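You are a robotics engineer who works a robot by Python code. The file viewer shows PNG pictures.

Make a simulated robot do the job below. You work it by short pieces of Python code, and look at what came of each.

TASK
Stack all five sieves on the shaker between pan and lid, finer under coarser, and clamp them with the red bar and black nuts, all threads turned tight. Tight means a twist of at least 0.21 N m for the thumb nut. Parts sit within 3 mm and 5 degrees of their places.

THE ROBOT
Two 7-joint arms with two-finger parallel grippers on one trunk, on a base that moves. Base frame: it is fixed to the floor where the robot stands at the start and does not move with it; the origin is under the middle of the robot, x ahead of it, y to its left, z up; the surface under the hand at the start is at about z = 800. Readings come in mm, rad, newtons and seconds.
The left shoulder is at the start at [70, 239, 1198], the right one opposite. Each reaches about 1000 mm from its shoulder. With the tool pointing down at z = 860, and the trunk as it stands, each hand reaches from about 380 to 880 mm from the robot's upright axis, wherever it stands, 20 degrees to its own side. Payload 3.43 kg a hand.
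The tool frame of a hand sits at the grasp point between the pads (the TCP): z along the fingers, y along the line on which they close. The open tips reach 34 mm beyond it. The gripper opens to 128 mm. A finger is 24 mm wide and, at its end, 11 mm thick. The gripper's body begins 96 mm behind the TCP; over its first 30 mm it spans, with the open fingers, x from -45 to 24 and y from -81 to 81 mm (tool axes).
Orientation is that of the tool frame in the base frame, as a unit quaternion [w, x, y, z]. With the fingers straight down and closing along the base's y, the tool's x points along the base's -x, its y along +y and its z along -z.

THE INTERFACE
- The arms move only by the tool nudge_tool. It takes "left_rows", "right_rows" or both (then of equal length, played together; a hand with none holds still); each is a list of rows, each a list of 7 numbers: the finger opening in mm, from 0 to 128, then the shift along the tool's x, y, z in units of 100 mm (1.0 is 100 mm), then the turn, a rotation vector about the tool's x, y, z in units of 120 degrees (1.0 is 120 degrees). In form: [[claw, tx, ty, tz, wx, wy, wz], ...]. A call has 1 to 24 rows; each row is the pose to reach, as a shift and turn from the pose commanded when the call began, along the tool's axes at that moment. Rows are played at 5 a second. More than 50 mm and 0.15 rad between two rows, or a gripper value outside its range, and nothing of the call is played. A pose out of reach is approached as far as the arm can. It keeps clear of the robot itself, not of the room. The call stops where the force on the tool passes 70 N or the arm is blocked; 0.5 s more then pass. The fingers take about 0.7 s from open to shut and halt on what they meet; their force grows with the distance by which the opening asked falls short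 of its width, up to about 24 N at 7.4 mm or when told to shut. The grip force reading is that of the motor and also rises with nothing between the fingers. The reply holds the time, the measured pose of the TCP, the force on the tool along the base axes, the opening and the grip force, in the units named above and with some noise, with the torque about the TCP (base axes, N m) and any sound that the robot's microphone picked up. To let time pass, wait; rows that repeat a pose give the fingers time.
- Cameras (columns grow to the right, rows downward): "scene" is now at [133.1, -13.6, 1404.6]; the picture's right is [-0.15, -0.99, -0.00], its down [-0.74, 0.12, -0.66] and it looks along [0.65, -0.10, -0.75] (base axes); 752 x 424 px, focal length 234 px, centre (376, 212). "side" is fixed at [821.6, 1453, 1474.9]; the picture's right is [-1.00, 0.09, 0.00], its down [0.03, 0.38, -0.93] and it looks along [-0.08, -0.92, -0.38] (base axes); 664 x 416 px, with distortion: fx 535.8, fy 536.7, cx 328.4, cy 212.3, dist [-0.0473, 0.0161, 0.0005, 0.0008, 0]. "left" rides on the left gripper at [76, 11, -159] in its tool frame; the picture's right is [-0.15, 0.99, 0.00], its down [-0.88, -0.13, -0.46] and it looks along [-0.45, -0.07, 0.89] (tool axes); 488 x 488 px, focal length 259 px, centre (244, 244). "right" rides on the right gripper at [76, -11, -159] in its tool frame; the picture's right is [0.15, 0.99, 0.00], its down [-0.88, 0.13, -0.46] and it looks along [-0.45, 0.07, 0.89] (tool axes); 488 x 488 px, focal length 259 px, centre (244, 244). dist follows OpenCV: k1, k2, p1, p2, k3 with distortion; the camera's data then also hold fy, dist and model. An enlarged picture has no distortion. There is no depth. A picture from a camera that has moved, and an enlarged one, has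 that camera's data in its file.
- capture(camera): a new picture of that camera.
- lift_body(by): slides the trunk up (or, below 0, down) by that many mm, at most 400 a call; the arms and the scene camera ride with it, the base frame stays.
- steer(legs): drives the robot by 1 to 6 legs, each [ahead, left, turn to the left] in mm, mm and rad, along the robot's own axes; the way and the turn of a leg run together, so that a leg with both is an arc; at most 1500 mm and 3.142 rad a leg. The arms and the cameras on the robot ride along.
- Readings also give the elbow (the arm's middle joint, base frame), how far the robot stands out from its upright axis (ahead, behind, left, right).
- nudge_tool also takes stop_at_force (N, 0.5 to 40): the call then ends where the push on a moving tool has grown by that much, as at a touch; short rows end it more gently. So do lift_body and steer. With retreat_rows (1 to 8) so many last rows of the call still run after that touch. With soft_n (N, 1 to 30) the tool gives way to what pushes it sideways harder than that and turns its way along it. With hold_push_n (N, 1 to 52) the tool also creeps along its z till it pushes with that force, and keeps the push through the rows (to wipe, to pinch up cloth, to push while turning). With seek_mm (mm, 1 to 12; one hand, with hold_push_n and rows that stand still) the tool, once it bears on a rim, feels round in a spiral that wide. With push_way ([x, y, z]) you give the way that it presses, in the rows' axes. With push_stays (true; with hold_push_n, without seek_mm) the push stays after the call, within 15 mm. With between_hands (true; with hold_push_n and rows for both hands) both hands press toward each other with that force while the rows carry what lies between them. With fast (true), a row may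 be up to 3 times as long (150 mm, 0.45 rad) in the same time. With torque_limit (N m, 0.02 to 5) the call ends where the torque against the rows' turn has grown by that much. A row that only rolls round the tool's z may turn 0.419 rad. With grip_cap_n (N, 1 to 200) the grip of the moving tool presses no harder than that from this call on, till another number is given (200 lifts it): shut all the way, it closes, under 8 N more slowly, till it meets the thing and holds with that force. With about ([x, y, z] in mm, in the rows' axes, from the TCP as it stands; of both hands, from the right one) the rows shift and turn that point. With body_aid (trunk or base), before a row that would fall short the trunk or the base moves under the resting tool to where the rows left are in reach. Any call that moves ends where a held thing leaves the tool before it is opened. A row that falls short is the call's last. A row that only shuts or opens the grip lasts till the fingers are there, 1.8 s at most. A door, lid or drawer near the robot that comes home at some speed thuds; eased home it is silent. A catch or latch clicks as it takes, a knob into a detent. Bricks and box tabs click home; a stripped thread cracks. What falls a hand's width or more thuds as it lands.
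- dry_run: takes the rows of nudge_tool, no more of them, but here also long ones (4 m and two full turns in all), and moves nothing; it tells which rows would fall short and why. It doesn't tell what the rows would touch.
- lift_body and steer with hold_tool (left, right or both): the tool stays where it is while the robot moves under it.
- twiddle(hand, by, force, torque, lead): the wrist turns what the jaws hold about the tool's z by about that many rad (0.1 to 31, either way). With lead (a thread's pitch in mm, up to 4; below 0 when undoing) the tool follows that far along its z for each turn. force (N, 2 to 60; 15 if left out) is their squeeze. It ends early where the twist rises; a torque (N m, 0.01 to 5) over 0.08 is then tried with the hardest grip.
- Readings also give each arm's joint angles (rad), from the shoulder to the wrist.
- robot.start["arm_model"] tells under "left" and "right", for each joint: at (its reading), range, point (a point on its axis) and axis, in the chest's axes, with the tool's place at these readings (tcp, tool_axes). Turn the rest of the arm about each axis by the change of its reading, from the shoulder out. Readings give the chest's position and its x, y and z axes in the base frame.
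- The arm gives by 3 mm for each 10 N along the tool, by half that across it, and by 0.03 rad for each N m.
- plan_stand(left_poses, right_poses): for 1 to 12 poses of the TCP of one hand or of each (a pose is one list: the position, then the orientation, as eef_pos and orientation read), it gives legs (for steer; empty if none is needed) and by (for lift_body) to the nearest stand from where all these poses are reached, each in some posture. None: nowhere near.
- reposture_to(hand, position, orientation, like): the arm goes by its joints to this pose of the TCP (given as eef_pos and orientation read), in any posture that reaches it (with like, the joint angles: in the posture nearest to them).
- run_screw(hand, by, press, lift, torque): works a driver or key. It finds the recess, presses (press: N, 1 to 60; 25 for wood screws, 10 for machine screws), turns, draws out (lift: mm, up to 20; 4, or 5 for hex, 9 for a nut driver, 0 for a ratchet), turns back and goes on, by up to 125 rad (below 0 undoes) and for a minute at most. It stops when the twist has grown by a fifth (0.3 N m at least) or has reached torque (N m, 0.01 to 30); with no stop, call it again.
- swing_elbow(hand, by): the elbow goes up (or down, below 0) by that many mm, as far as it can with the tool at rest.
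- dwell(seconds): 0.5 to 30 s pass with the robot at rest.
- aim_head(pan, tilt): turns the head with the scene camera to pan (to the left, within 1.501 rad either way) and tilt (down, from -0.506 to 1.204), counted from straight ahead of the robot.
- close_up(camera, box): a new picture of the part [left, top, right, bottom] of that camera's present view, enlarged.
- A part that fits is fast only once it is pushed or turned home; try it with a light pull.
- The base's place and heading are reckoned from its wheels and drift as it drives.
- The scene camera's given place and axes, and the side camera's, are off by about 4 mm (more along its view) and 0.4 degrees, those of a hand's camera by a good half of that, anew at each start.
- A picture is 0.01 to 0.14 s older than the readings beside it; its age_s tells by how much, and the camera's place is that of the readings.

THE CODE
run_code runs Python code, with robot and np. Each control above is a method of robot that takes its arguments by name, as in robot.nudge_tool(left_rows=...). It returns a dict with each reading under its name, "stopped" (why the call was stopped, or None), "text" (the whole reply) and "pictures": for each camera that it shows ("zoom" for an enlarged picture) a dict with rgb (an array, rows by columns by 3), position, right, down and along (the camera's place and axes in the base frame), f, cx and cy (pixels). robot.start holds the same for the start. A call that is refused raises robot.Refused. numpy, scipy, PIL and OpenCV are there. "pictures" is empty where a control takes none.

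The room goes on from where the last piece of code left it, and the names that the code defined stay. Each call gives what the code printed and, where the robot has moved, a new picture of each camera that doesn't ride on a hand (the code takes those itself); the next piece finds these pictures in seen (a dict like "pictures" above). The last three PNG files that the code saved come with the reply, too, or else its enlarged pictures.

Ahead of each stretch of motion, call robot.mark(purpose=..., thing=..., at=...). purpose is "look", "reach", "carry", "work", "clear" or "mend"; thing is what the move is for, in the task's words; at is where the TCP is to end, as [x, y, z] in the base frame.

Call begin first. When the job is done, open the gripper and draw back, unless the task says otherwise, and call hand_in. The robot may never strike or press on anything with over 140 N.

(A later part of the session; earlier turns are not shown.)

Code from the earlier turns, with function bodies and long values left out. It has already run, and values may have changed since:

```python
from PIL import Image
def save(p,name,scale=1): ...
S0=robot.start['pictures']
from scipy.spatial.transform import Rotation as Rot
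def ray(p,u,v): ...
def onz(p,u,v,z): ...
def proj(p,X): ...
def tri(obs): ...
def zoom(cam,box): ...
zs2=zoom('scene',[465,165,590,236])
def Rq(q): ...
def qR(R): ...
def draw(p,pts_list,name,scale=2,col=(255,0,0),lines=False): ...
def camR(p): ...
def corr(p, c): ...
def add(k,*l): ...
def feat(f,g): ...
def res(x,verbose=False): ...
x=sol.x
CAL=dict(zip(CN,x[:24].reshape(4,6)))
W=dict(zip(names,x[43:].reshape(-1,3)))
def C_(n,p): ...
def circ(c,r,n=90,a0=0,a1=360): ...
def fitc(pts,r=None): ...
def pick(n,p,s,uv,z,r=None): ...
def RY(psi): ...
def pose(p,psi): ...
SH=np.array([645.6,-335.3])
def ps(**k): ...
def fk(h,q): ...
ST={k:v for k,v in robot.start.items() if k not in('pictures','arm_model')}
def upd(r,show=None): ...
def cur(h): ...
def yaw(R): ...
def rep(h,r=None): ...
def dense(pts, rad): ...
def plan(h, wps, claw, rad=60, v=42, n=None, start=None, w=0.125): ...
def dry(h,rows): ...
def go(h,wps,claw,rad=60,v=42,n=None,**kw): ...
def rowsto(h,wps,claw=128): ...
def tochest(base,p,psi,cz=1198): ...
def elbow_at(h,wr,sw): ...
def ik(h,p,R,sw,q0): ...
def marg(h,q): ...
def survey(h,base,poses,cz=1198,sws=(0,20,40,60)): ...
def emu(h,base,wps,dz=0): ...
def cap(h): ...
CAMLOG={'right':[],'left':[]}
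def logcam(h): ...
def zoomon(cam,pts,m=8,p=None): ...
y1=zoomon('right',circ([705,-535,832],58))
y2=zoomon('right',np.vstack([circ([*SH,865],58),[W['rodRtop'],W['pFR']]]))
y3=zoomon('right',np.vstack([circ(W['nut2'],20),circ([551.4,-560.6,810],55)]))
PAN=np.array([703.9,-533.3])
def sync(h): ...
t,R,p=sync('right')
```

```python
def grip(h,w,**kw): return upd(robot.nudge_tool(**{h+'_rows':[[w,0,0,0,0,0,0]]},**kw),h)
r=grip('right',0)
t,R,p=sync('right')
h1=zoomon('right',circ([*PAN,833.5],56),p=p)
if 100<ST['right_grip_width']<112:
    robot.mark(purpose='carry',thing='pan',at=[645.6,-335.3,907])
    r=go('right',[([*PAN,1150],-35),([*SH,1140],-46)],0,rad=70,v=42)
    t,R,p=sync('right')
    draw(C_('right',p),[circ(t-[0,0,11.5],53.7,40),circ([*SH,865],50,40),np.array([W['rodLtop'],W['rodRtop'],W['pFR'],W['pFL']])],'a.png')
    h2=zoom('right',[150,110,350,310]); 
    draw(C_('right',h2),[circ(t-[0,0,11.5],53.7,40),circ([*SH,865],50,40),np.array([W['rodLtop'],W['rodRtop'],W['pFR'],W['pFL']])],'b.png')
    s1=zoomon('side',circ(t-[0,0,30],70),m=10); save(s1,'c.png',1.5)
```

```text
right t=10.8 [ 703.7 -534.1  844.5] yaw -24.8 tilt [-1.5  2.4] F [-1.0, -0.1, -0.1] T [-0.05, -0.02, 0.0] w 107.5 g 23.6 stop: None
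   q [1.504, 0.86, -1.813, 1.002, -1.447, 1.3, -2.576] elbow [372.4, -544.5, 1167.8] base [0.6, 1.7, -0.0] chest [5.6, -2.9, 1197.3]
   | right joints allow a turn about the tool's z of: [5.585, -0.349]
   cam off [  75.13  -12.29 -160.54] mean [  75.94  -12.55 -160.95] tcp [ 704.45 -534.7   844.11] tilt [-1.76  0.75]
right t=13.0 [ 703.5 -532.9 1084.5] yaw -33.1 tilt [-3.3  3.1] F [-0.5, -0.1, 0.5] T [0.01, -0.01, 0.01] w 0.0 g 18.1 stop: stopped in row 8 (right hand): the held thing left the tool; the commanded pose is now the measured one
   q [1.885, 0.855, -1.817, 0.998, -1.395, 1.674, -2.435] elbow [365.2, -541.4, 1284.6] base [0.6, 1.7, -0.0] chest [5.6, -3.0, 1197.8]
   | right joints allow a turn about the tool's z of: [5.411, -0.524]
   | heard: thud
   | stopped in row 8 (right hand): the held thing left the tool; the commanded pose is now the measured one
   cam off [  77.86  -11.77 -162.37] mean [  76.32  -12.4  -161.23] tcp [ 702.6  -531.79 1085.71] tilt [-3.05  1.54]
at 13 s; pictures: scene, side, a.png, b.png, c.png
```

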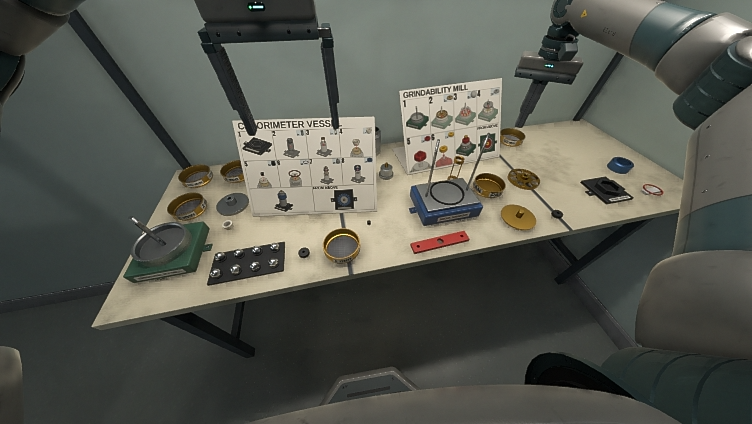

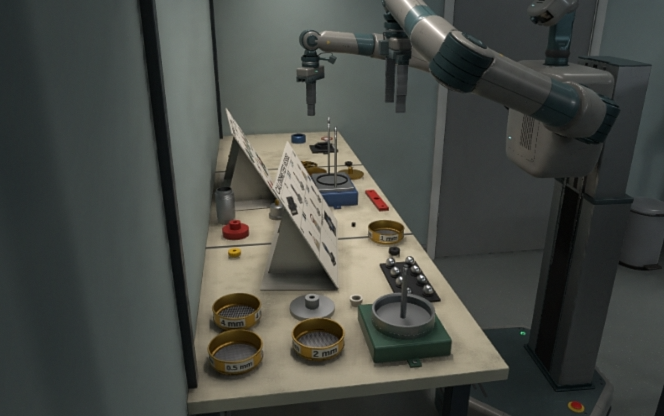

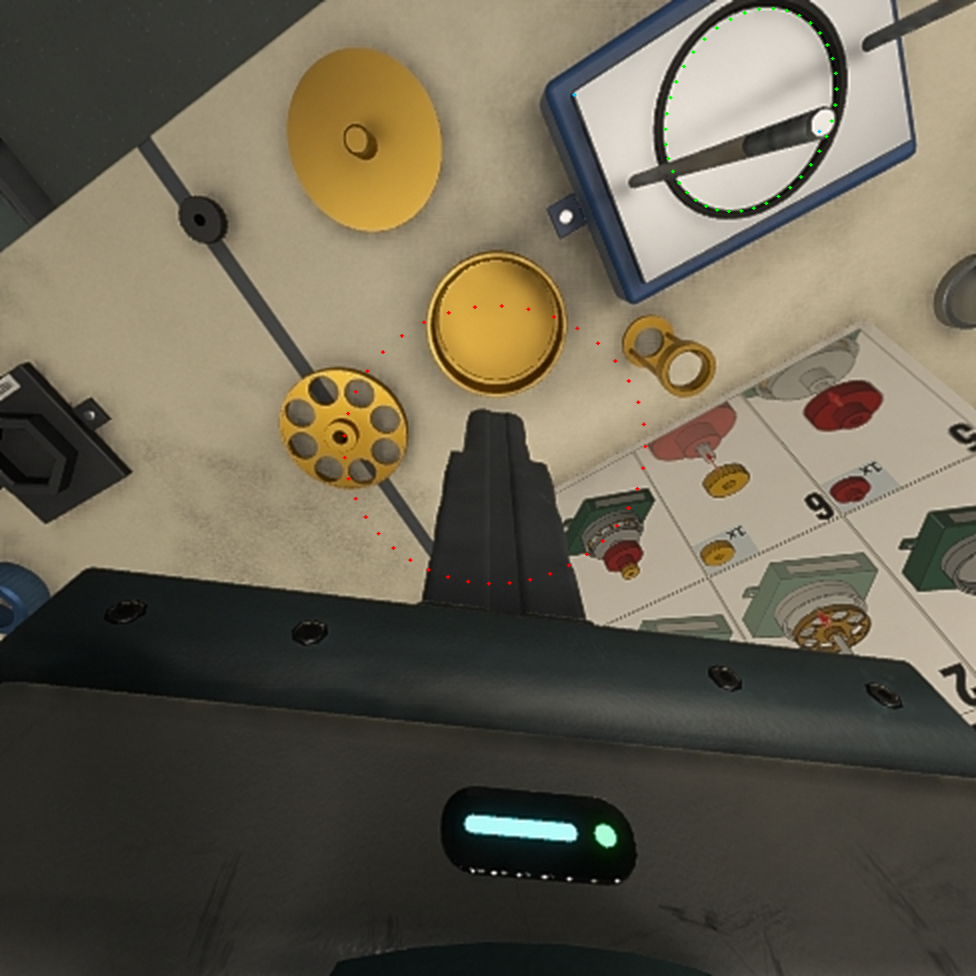

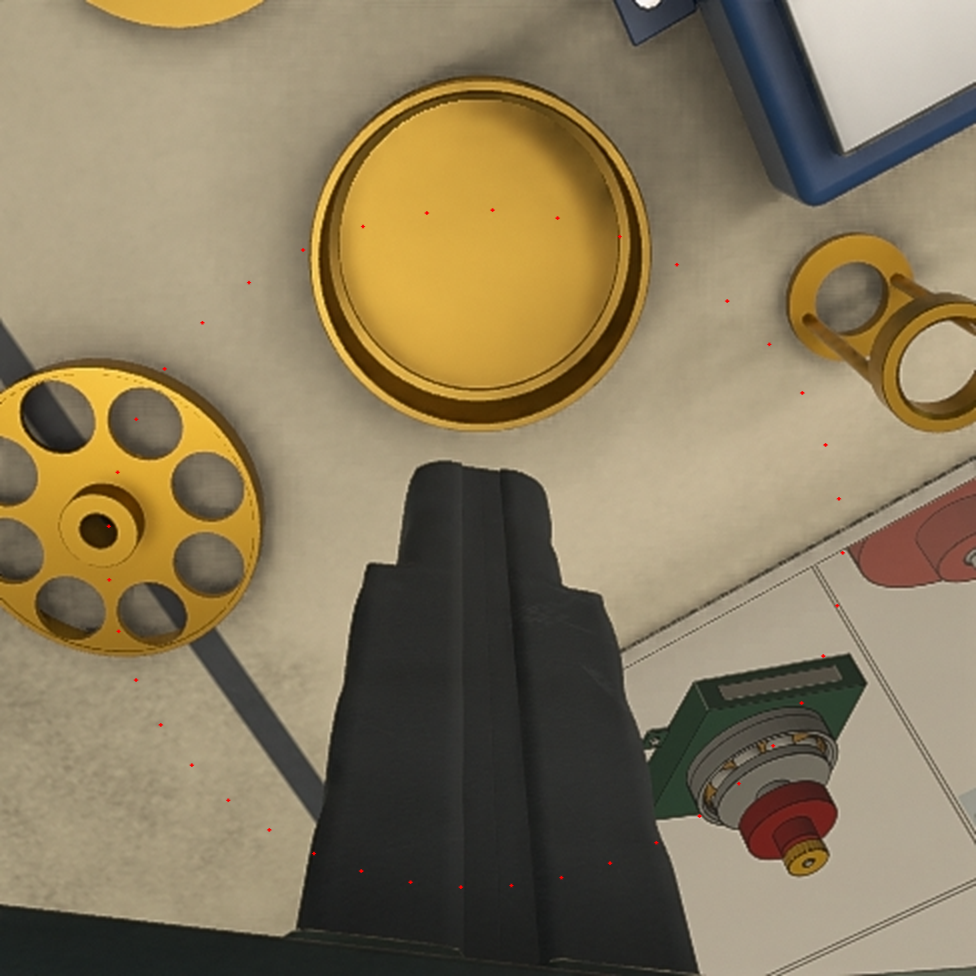

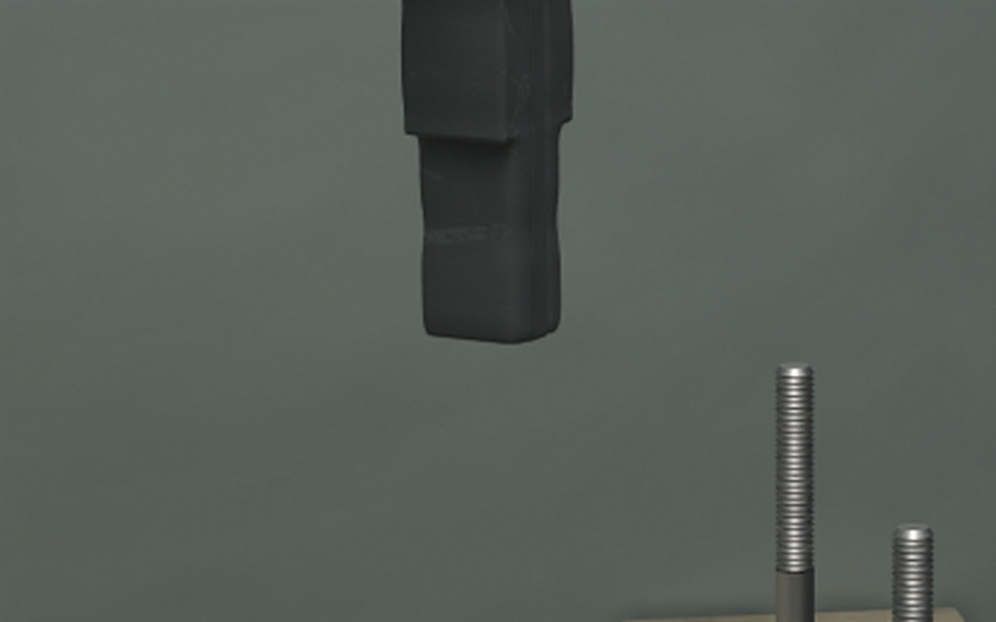

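```python
POSE3=cur('right'); print(ST['right_orientation'])
k1=zoom('right',[270,20,430,180]); k2=zoom('right',[80,20,290,230])
save(k1,'a.png',2); save(k2,'b.png',2)
s2=zoom('side',[280,25,390,120]); 
im=np.hstack([np.array(Image.fromarray(h1['rgb']).resize((624,624))),np.array(Image.fromarray(s2['rgb']).resize((996,624),Image.LANCZOS))]); Image.fromarray(im).save('c.png')
```

```text
[-0.002, 0.285, 0.958, 0.001]
at 13 s; pictures: a.png, b.png, c.png
```

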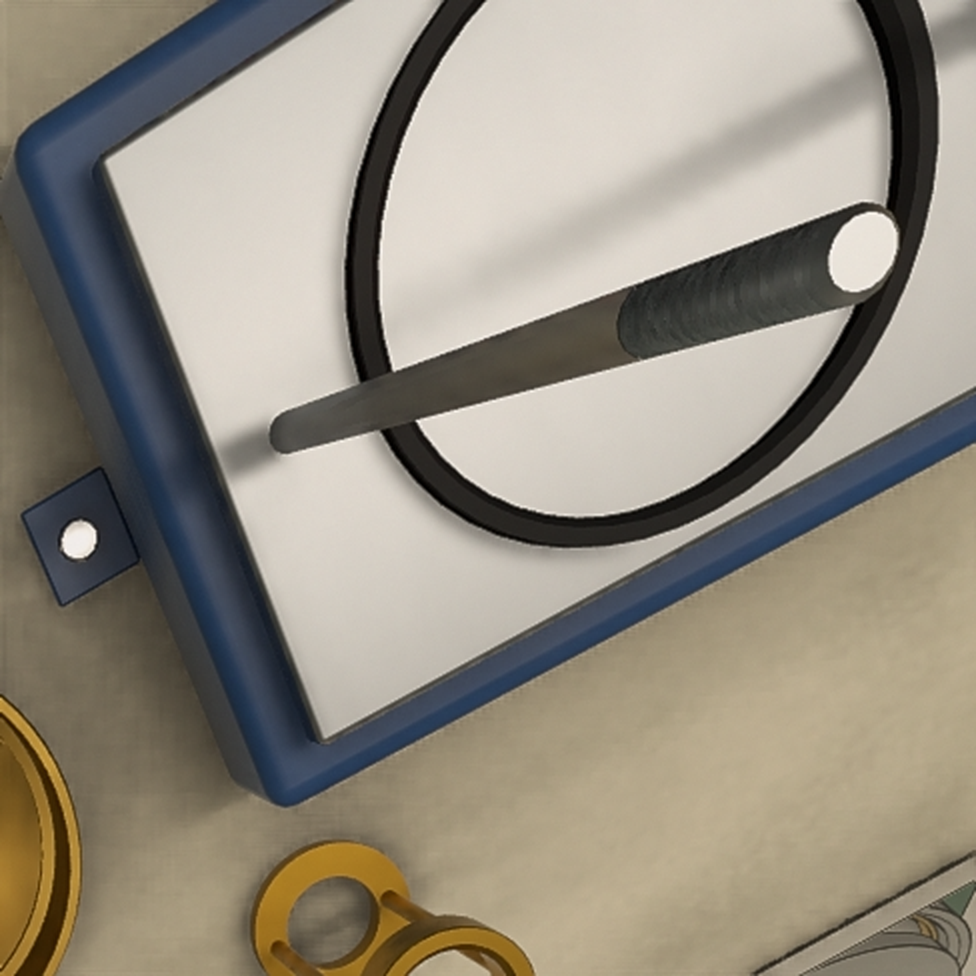

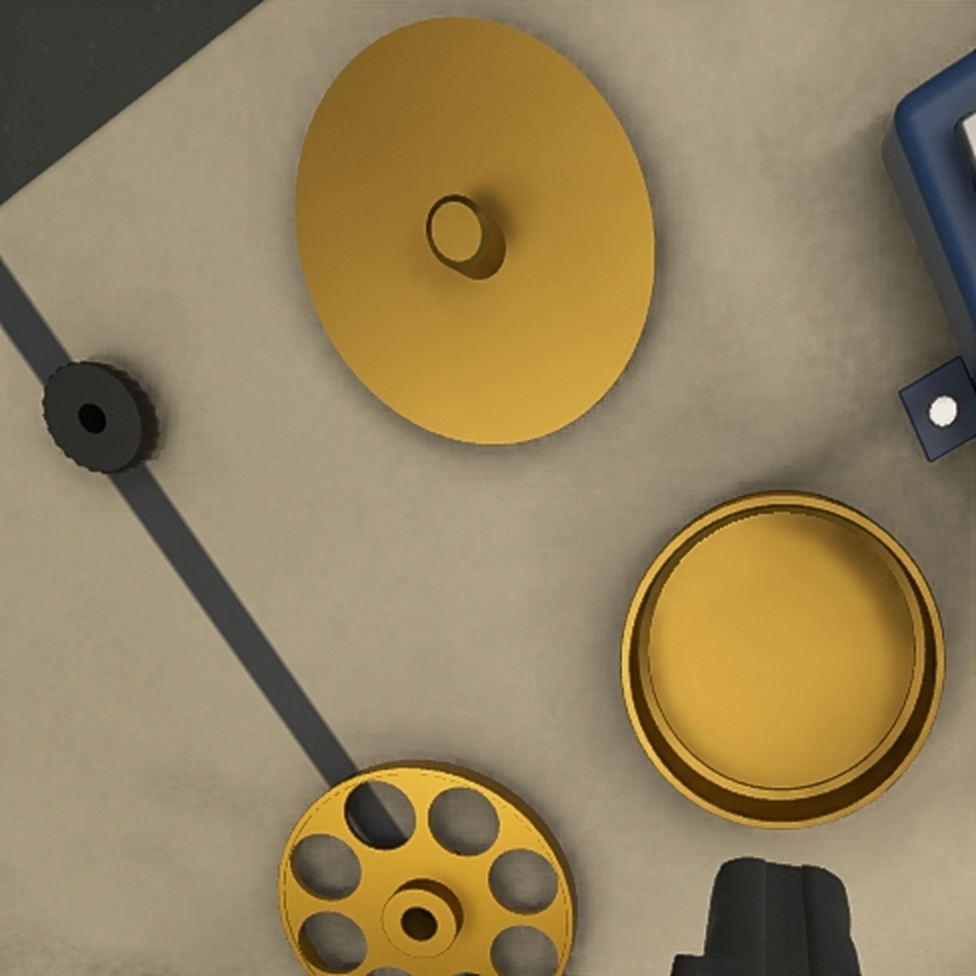

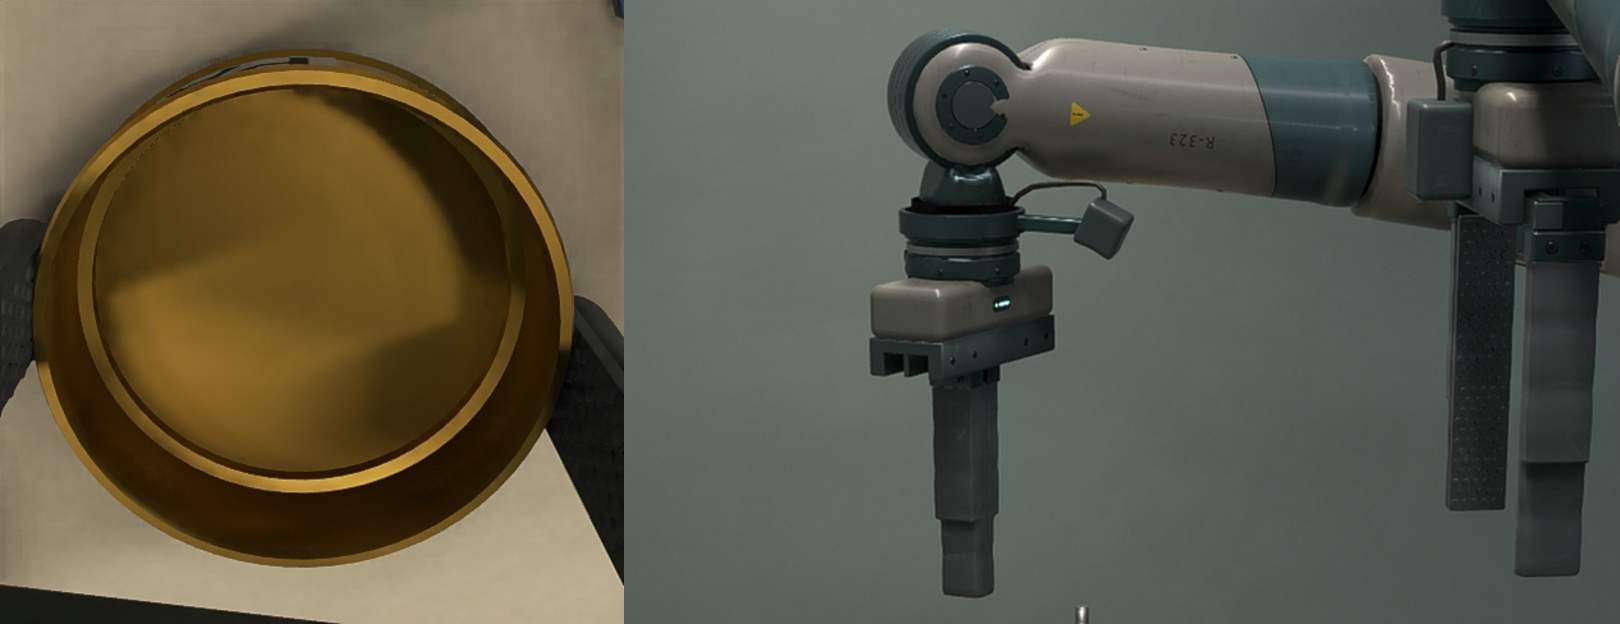

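```python
HE={}
for h in('right','left'):
    R=Rq(robot.start[h+'_orientation']);t=np.array(robot.start[h+'_eef_pos']); E=x[31:43].reshape(2,6)[0 if h=='right' else 1]
    R=Rot.from_rotvec(E[3:]/1000).as_matrix()@R; t=t+E[:3]; q=corr(S0[h],CAL[h])
    HE[h]=(R.T@(q['position']-t),R.T@camR(q)); print(HE[h][0])
def H_(h,p,ps=None):
    t,R=ps or cur(h); q=dict(p); q['position']=t+R@HE[h][0]; q['right'],q['down'],q['along']=(R@HE[h][1]).T; return q
POSE2=(np.array([570.7,-574.,1080.8]),RY(-25))
D2=[(y2,'rodRtop',968,921),(y2,'pFR',103,207),(y3,'knob',694,517),(y3,'nut2',142,628),(y2,'rodRbase',213,442)]
D3=[(k1,'rodRtop',863,252),(k1,'pFR',104,160),(k2,'knob',456,230),(k2,'nut2',92,418),(k1,'rodRbase',288,432)]
for D,ps_ in ((D2,POSE2),(D3,POSE3)):
    for pic,k,u,v in D:
        print(k,'given',onz(C_('right',pic),u/2,v/2,W[k][2])-W[k],'eef',onz(H_('right',pic,ps_),u/2,v/2,W[k][2])-W[k])
def pickH(h,p,s,uv,z,r=None,ps=None):
    q=H_(h,p,ps); return fitc([onz(q,u/s,v/s,z) for u,v in uv],r)
uv=[(310,260),(482,80),(651,258),(478,430)]
print(pick('right',h2,2,uv,833.5),pickH('right',h2,2,uv,833.5))
for a,b in CAMLOG['right']: print(a,Rot.from_matrix(b@CAMLOG['right'][0][1].T).as_rotvec()*1000)
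```

```text
[  75.99  -12.45 -158.93]
[  75.55    9.5  -159.94]
rodRtop given [-0.17  1.1   0.  ] eef [1.89 3.27 0.  ]
pFR given [0.54 0.46 0.  ] eef [1.76 2.04 0.  ]
knob given [-0.23  1.24  0.  ] eef [0.68 2.35 0.  ]
nut2 given [-0.26  1.16  0.  ] eef [0.48 1.95 0.  ]
rodRbase given [-0.16 -0.19  0.  ] eef [1.37 1.44 0.  ]
rodRtop given [-1.72  1.23  0.  ] eef [-0.98  0.71  0.  ]
pFR given [-1.15  0.3   0.  ] eef [-0.13  0.45  0.  ]
knob given [-2.35  0.67  0.  ] eef [-1.1   1.05  0.  ]
nut2 given [-1.76  0.5   0.  ] eef [-0.3   1.37  0.  ]
rodRbase given [-1.24 -0.19  0.  ] eef [-0.28  0.    0.  ]
(array([ 699.18, -526.33,   53.54]), np.float64(0.17680537453681744)) (array([ 700.17, -525.91,   53.47]), np.float64(0.17960971535094927))
[  76.88  -12.25 -162.2 ] [0. 0. 0.]
[  76.64  -12.84 -160.6 ] [ 1.54 -0.34  1.62]
[  75.12  -12.82 -160.45] [ 1.3  -1.43  3.1 ]
[  75.13  -12.29 -160.54] [ 3.06 -1.22  5.71]
[  77.86  -11.77 -162.37] [ 2.91 -2.02  2.6 ]
at 13 s; pictures: none, as the robot has not moved
```

```python
def M_(h,p,ps=None):
    a=C_(h,p);b=H_(h,p,ps);q=dict(p);q['position']=(a['position']+b['position'])/2
    q['right'],q['down'],q['along']=Rot.from_matrix([camR(a),camR(b)]).mean().as_matrix().T; return q
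def T_(h,p): return H_(h,p,(np.zeros(3),np.eye(3)))
PAN=np.array([699.6,-526.1])
robot.mark(purpose='mend',thing='pan',at=[699.6,-526.1,840])
r=go('right',[([*PAN,950],-33),([*PAN,840.5],-33)],128,rad=40,v=36)
h3=zoom('right',[160,135,340,315])
draw(T_('right',h3),[circ([0,0,7],53.7,40)],'a.png',1.5)
```

```text
right t=15.4 [ 697.6 -526.   841. ] yaw -33.1 tilt [2.5 1.3] F [0.4, 0.0, -0.4] T [0.02, 0.0, 0.01] w 127.8 g 0.1 stop: None
   q [1.52, 0.871, -1.848, 1.056, -1.442, 1.274, -2.391] elbow [370.6, -547.4, 1175.2] base [0.6, 1.7, -0.0] chest [5.4, -2.8, 1197.7]
   | right joints allow a turn about the tool's z of: [5.411, -0.524]
at 15 s; pictures: scene, side, a.png
```

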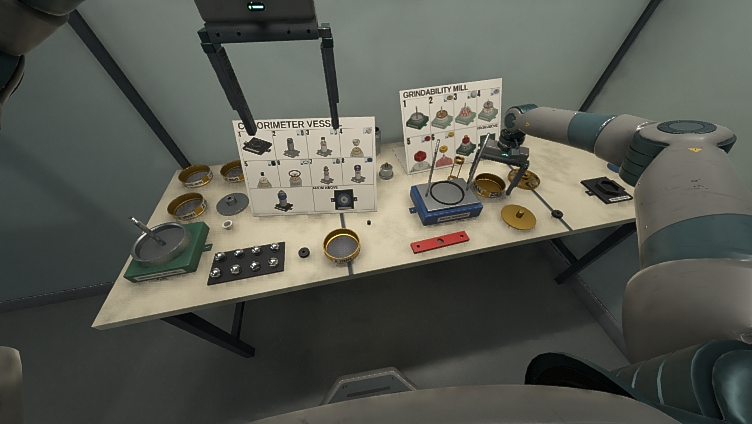

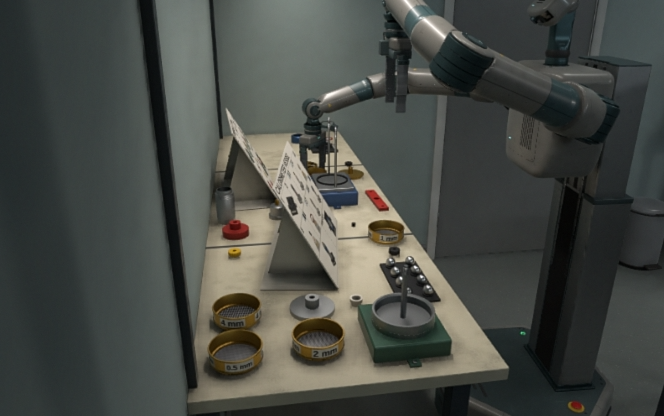

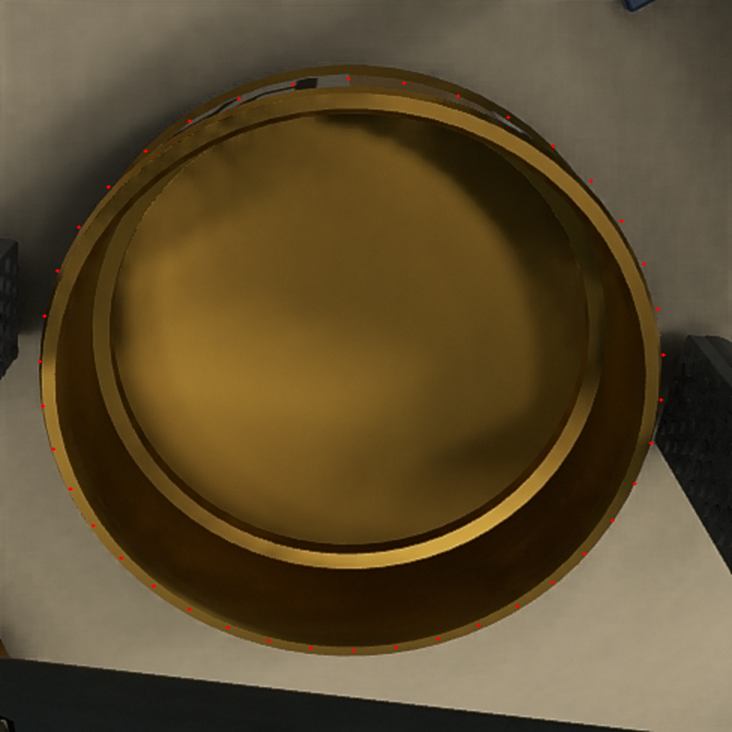

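```python
r=grip('right',0)
h4=zoom('right',[160,135,340,315])
r=upd(robot.nudge_tool(right_rows=[[0,0,0,-z/100,0,0,0] for z in (3,10,17,20)]),'right')
h5=zoom('right',[160,135,340,315])
r=upd(robot.dwell(seconds=1.0),'right')
h6=zoom('right',[160,135,340,315])
Image.fromarray(np.hstack([draw(T_('right',h),[circ([-1.5,0,7],53.7,40)],None,1) for h in (h4,h5,h6)])).save('a.png')
s3=zoomon('scene',circ([*PAN,840],70),m=10); save(s3,'b.png',1.5)
```

```text
right t=16.4 [ 699.9 -526.2  841.5] yaw -33.1 tilt [0.6 1.9] F [-0.3, 0.1, 0.0] T [-0.03, -0.01, -0.01] w 107.1 g 24.5 stop: None
   q [1.52, 0.869, -1.847, 1.051, -1.44, 1.276, -2.395] elbow [370.1, -545.8, 1174.9] base [0.6, 1.7, -0.0] chest [5.7, -2.9, 1197.7]
   | right joints allow a turn about the tool's z of: [5.411, -0.524]
right t=17.7 [ 698.8 -524.6  861.4] yaw -33.2 tilt [0.6 1.9] F [-0.5, 0.6, -1.5] T [0.01, 0.02, -0.01] w 107.1 g 23.6 stop: None
   q [1.55, 0.88, -1.841, 1.07, -1.442, 1.309, -2.386] elbow [365.5, -548.7, 1182.6] base [0.6, 1.7, -0.0] chest [5.8, -2.9, 1197.7]
   | right joints allow a turn about the tool's z of: [5.411, -0.524]
right t=18.7 [ 698.6 -524.5  861.4] yaw -33.4 tilt [-1.3  2.5] F [0.9, 0.1, -1.5] T [0.02, 0.0, -0.03] w 107.1 g 23.5 stop: None
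   q [1.55, 0.881, -1.841, 1.072, -1.442, 1.309, -2.386] elbow [365.5, -548.7, 1182.6] base [0.6, 1.7, -0.0] chest [5.7, -3.0, 1197.7]
at 19 s; pictures: scene, side, a.png, b.png
```

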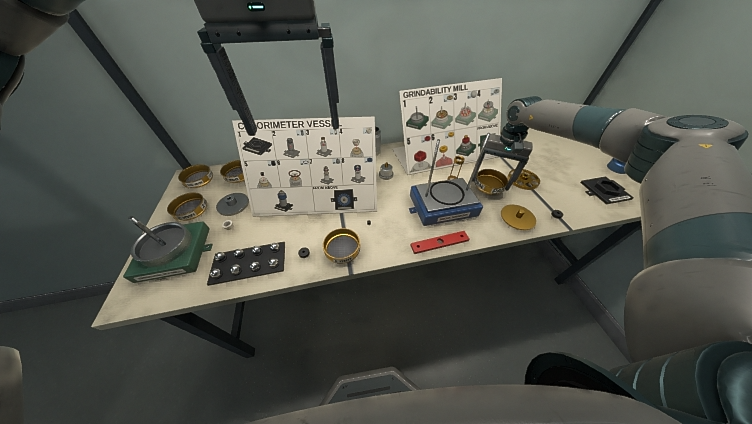

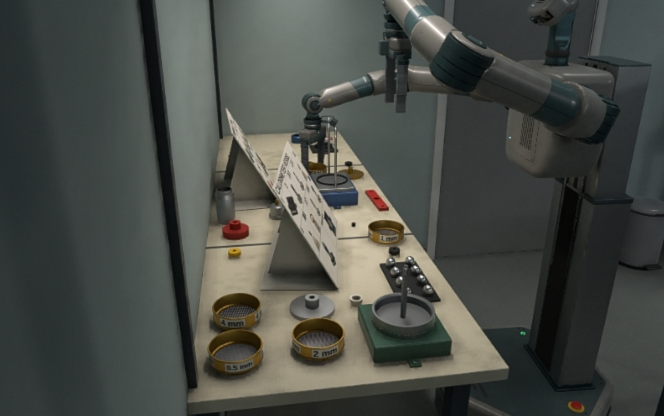

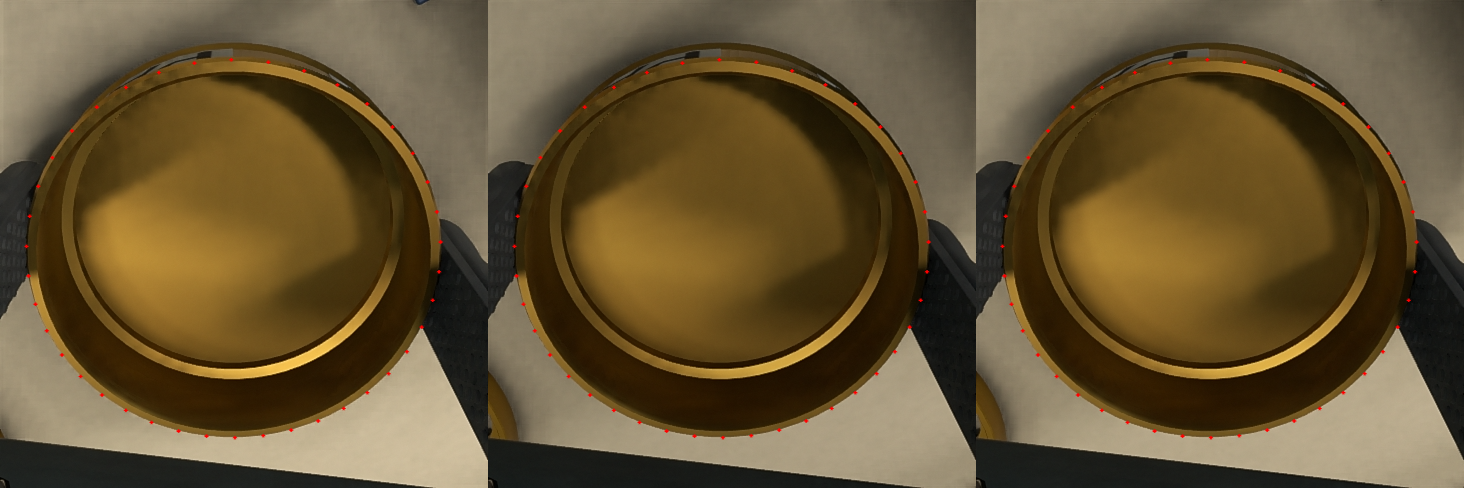

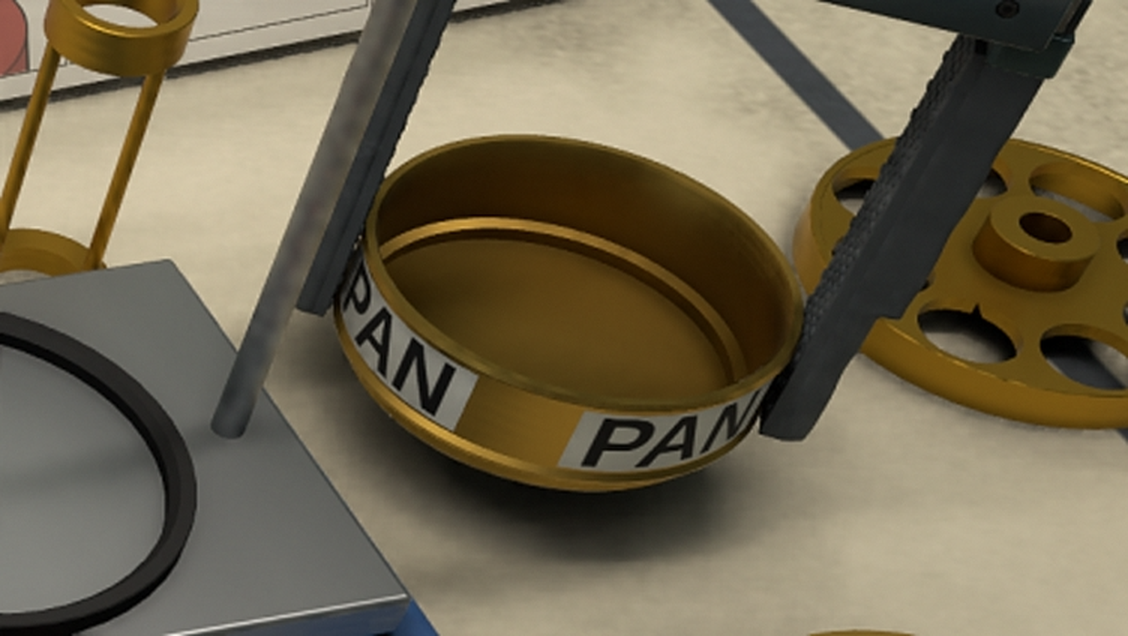

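```python
def raw(h): return np.array(ST[h+'_eef_pos'],float),Rq(ST[h+'_orientation'])
EST={h:raw(h) for h in('left','right')}
def cur(h): return EST[h]
def blend(h,pred,g):
    t,R=raw(h); EST[h]=(pred[0]+g*(t-pred[0]),Rot.from_rotvec(g*Rot.from_matrix(R@pred[1].T).as_rotvec()).as_matrix()@pred[1])
def nudge(show=True,**kw):
    r=upd(robot.nudge_tool(**kw))
    for h in('left','right'):
        t,R=EST[h]
        if h+'_rows' in kw:
            l=kw[h+'_rows'][-1]; pred=(t+R@np.array(l[1:4])*100,R@Rot.from_rotvec(np.array(l[4:])*np.radians(120)).as_matrix())
            bad=r['stopped'] or np.linalg.norm(pred[0]-raw(h)[0])>3.5 or 'hold_push_n' in kw or 'soft_n' in kw
            blend(h,pred,1.0 if bad else 0.35)
            if show: rep(h,r); print('   raw',ST[h+'_eef_pos'])
        else: blend(h,EST[h],1.0 if np.linalg.norm(t-raw(h)[0])>3.5 else 0.25)
    return r
def go(h,wps,claw,rad=60,v=42,n=None,**kw):
    rows,ab=plan(h,wps,claw,rad,v,n); return nudge(**{h+'_rows':rows},**kw)
def grip(h,w,**kw): return nudge(**{h+'_rows':[[w,0,0,0,0,0,0]]},**kw)
robot.mark(purpose='carry',thing='pan',at=[645.6,-335.3,903])
r=go('right',[([*PAN,1145],-40),([*SH,1135],-46)],0,rad=70,v=32)
p=cap('right'); t,R=cur('right')
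ov=[circ([*SH,865],56,40),np.array([W['rodLtop'],W['rodRtop'],W['pFR'],W['pFL']])]
draw(M_('right',p),ov,'a.png')
h2=zoom('right',[130,40,380,290]); draw(M_('right',h2),ov,'b.png')
```

```text
right t=22.6 [ 645.25 -335.09 1134.97] yaw -46.0 tilt [ 1.  -1.2] F [-0.4, -0.6, -1.6] T [0.01, 0.03, 0.0] w 107.1 g 24.0 stop: None
   q [1.993, 0.803, -1.77, 1.522, -1.295, 1.691, -1.637] elbow [365.9, -523.3, 1326.9] base [0.6, 1.7, -0.0] chest [5.0, -1.2, 1198.2]
   | right joints allow a turn about the tool's z of: [4.887, -1.396]
   raw [644.6, -334.7, 1134.9]
at 23 s; pictures: scene, side, a.png, b.png
```

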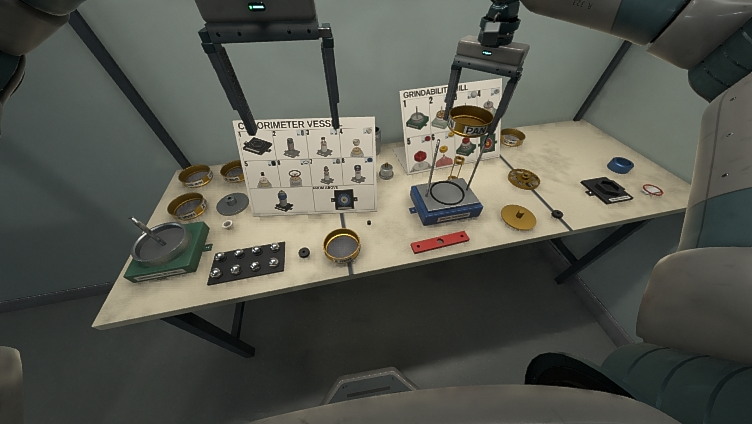

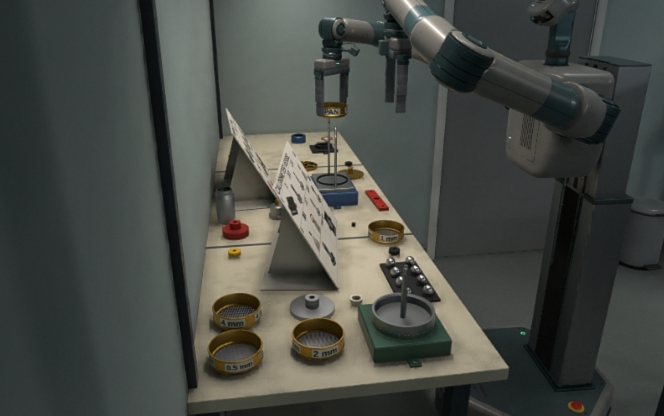

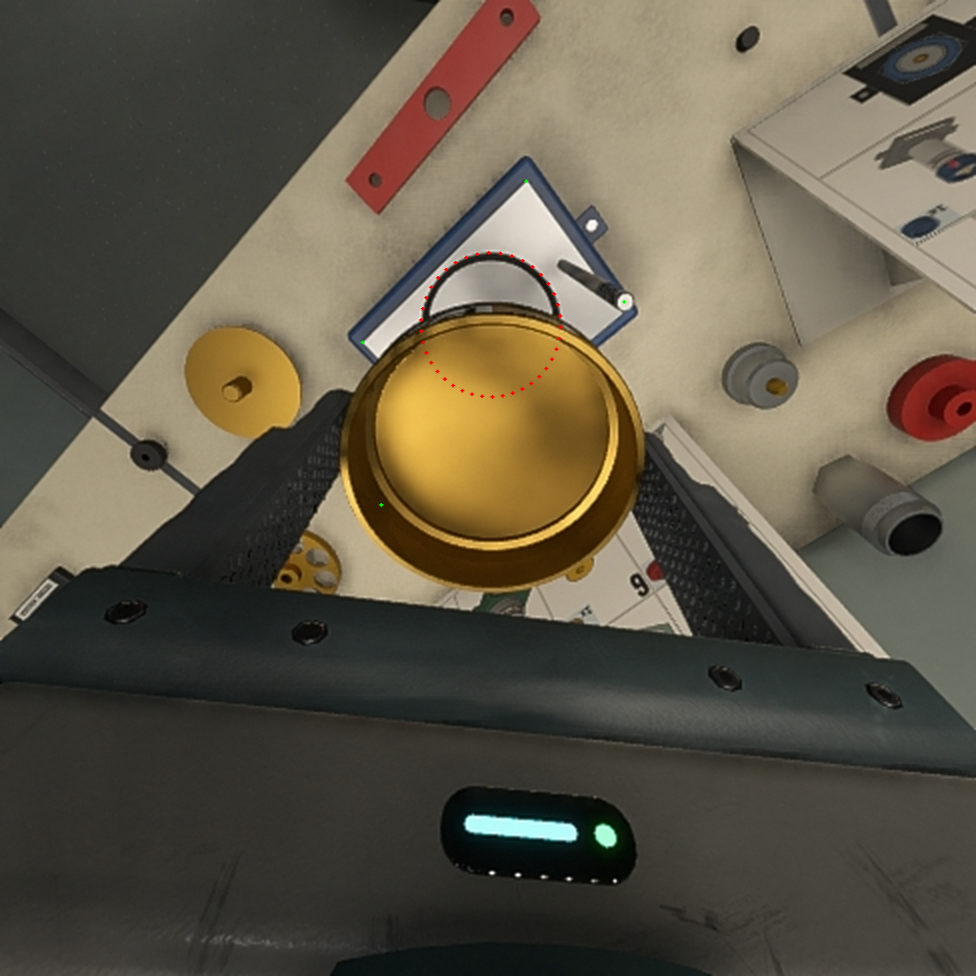

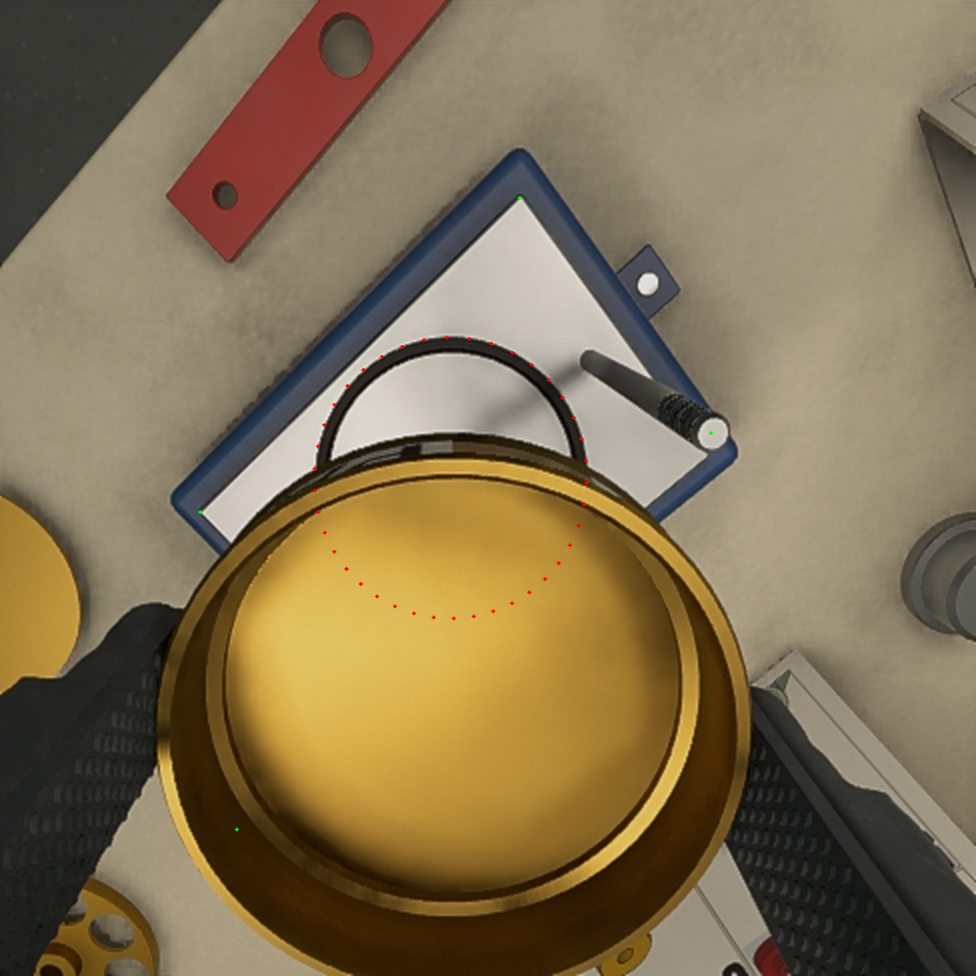

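```python
s1=zoomon('side',circ(t-[0,0,25],70),m=6); 
draw(C_('side',s1),[circ(t+R@[-1.5,0,7.5],53.7,40),circ(t+R@[-1.5,0,43.3],49,40)],'a.png',2)
tg=SH-(RY(-46)@[-1.5,0,0])[:2]
r=go('right',[([*tg,920],-46)],0,v=30)
ov=[circ([*SH,865],56,60),np.array([W['rodLtop'],W['rodRtop'],W['pFR'],W['pFL']])]
h2=zoom('right',[110,20,400,310]); draw(M_('right',h2),ov,'b.png')
s2=zoomon('side',np.vstack([circ([*SH,860],80),circ([*SH,1080],80)]),m=6); save(s2,'c.png',2)
```

```text
right t=25.3 [ 644.5  -334.81  919.58] yaw -46.0 tilt [ 1.  -1.2] F [0.0, 0.3, -1.1] T [0.01, 0.01, -0.03] w 107.1 g 23.8 stop: None
   q [1.7, 0.84, -1.881, 1.625, -1.503, 1.351, -1.576] elbow [380.1, -539.5, 1225.9] base [0.6, 1.7, -0.0] chest [5.0, -1.3, 1198.2]
   | right joints allow a turn about the tool's z of: [4.538, -1.396]
   raw [644.4, -335.9, 918.8]
at 25 s; pictures: scene, side, a.png, b.png, c.png
```

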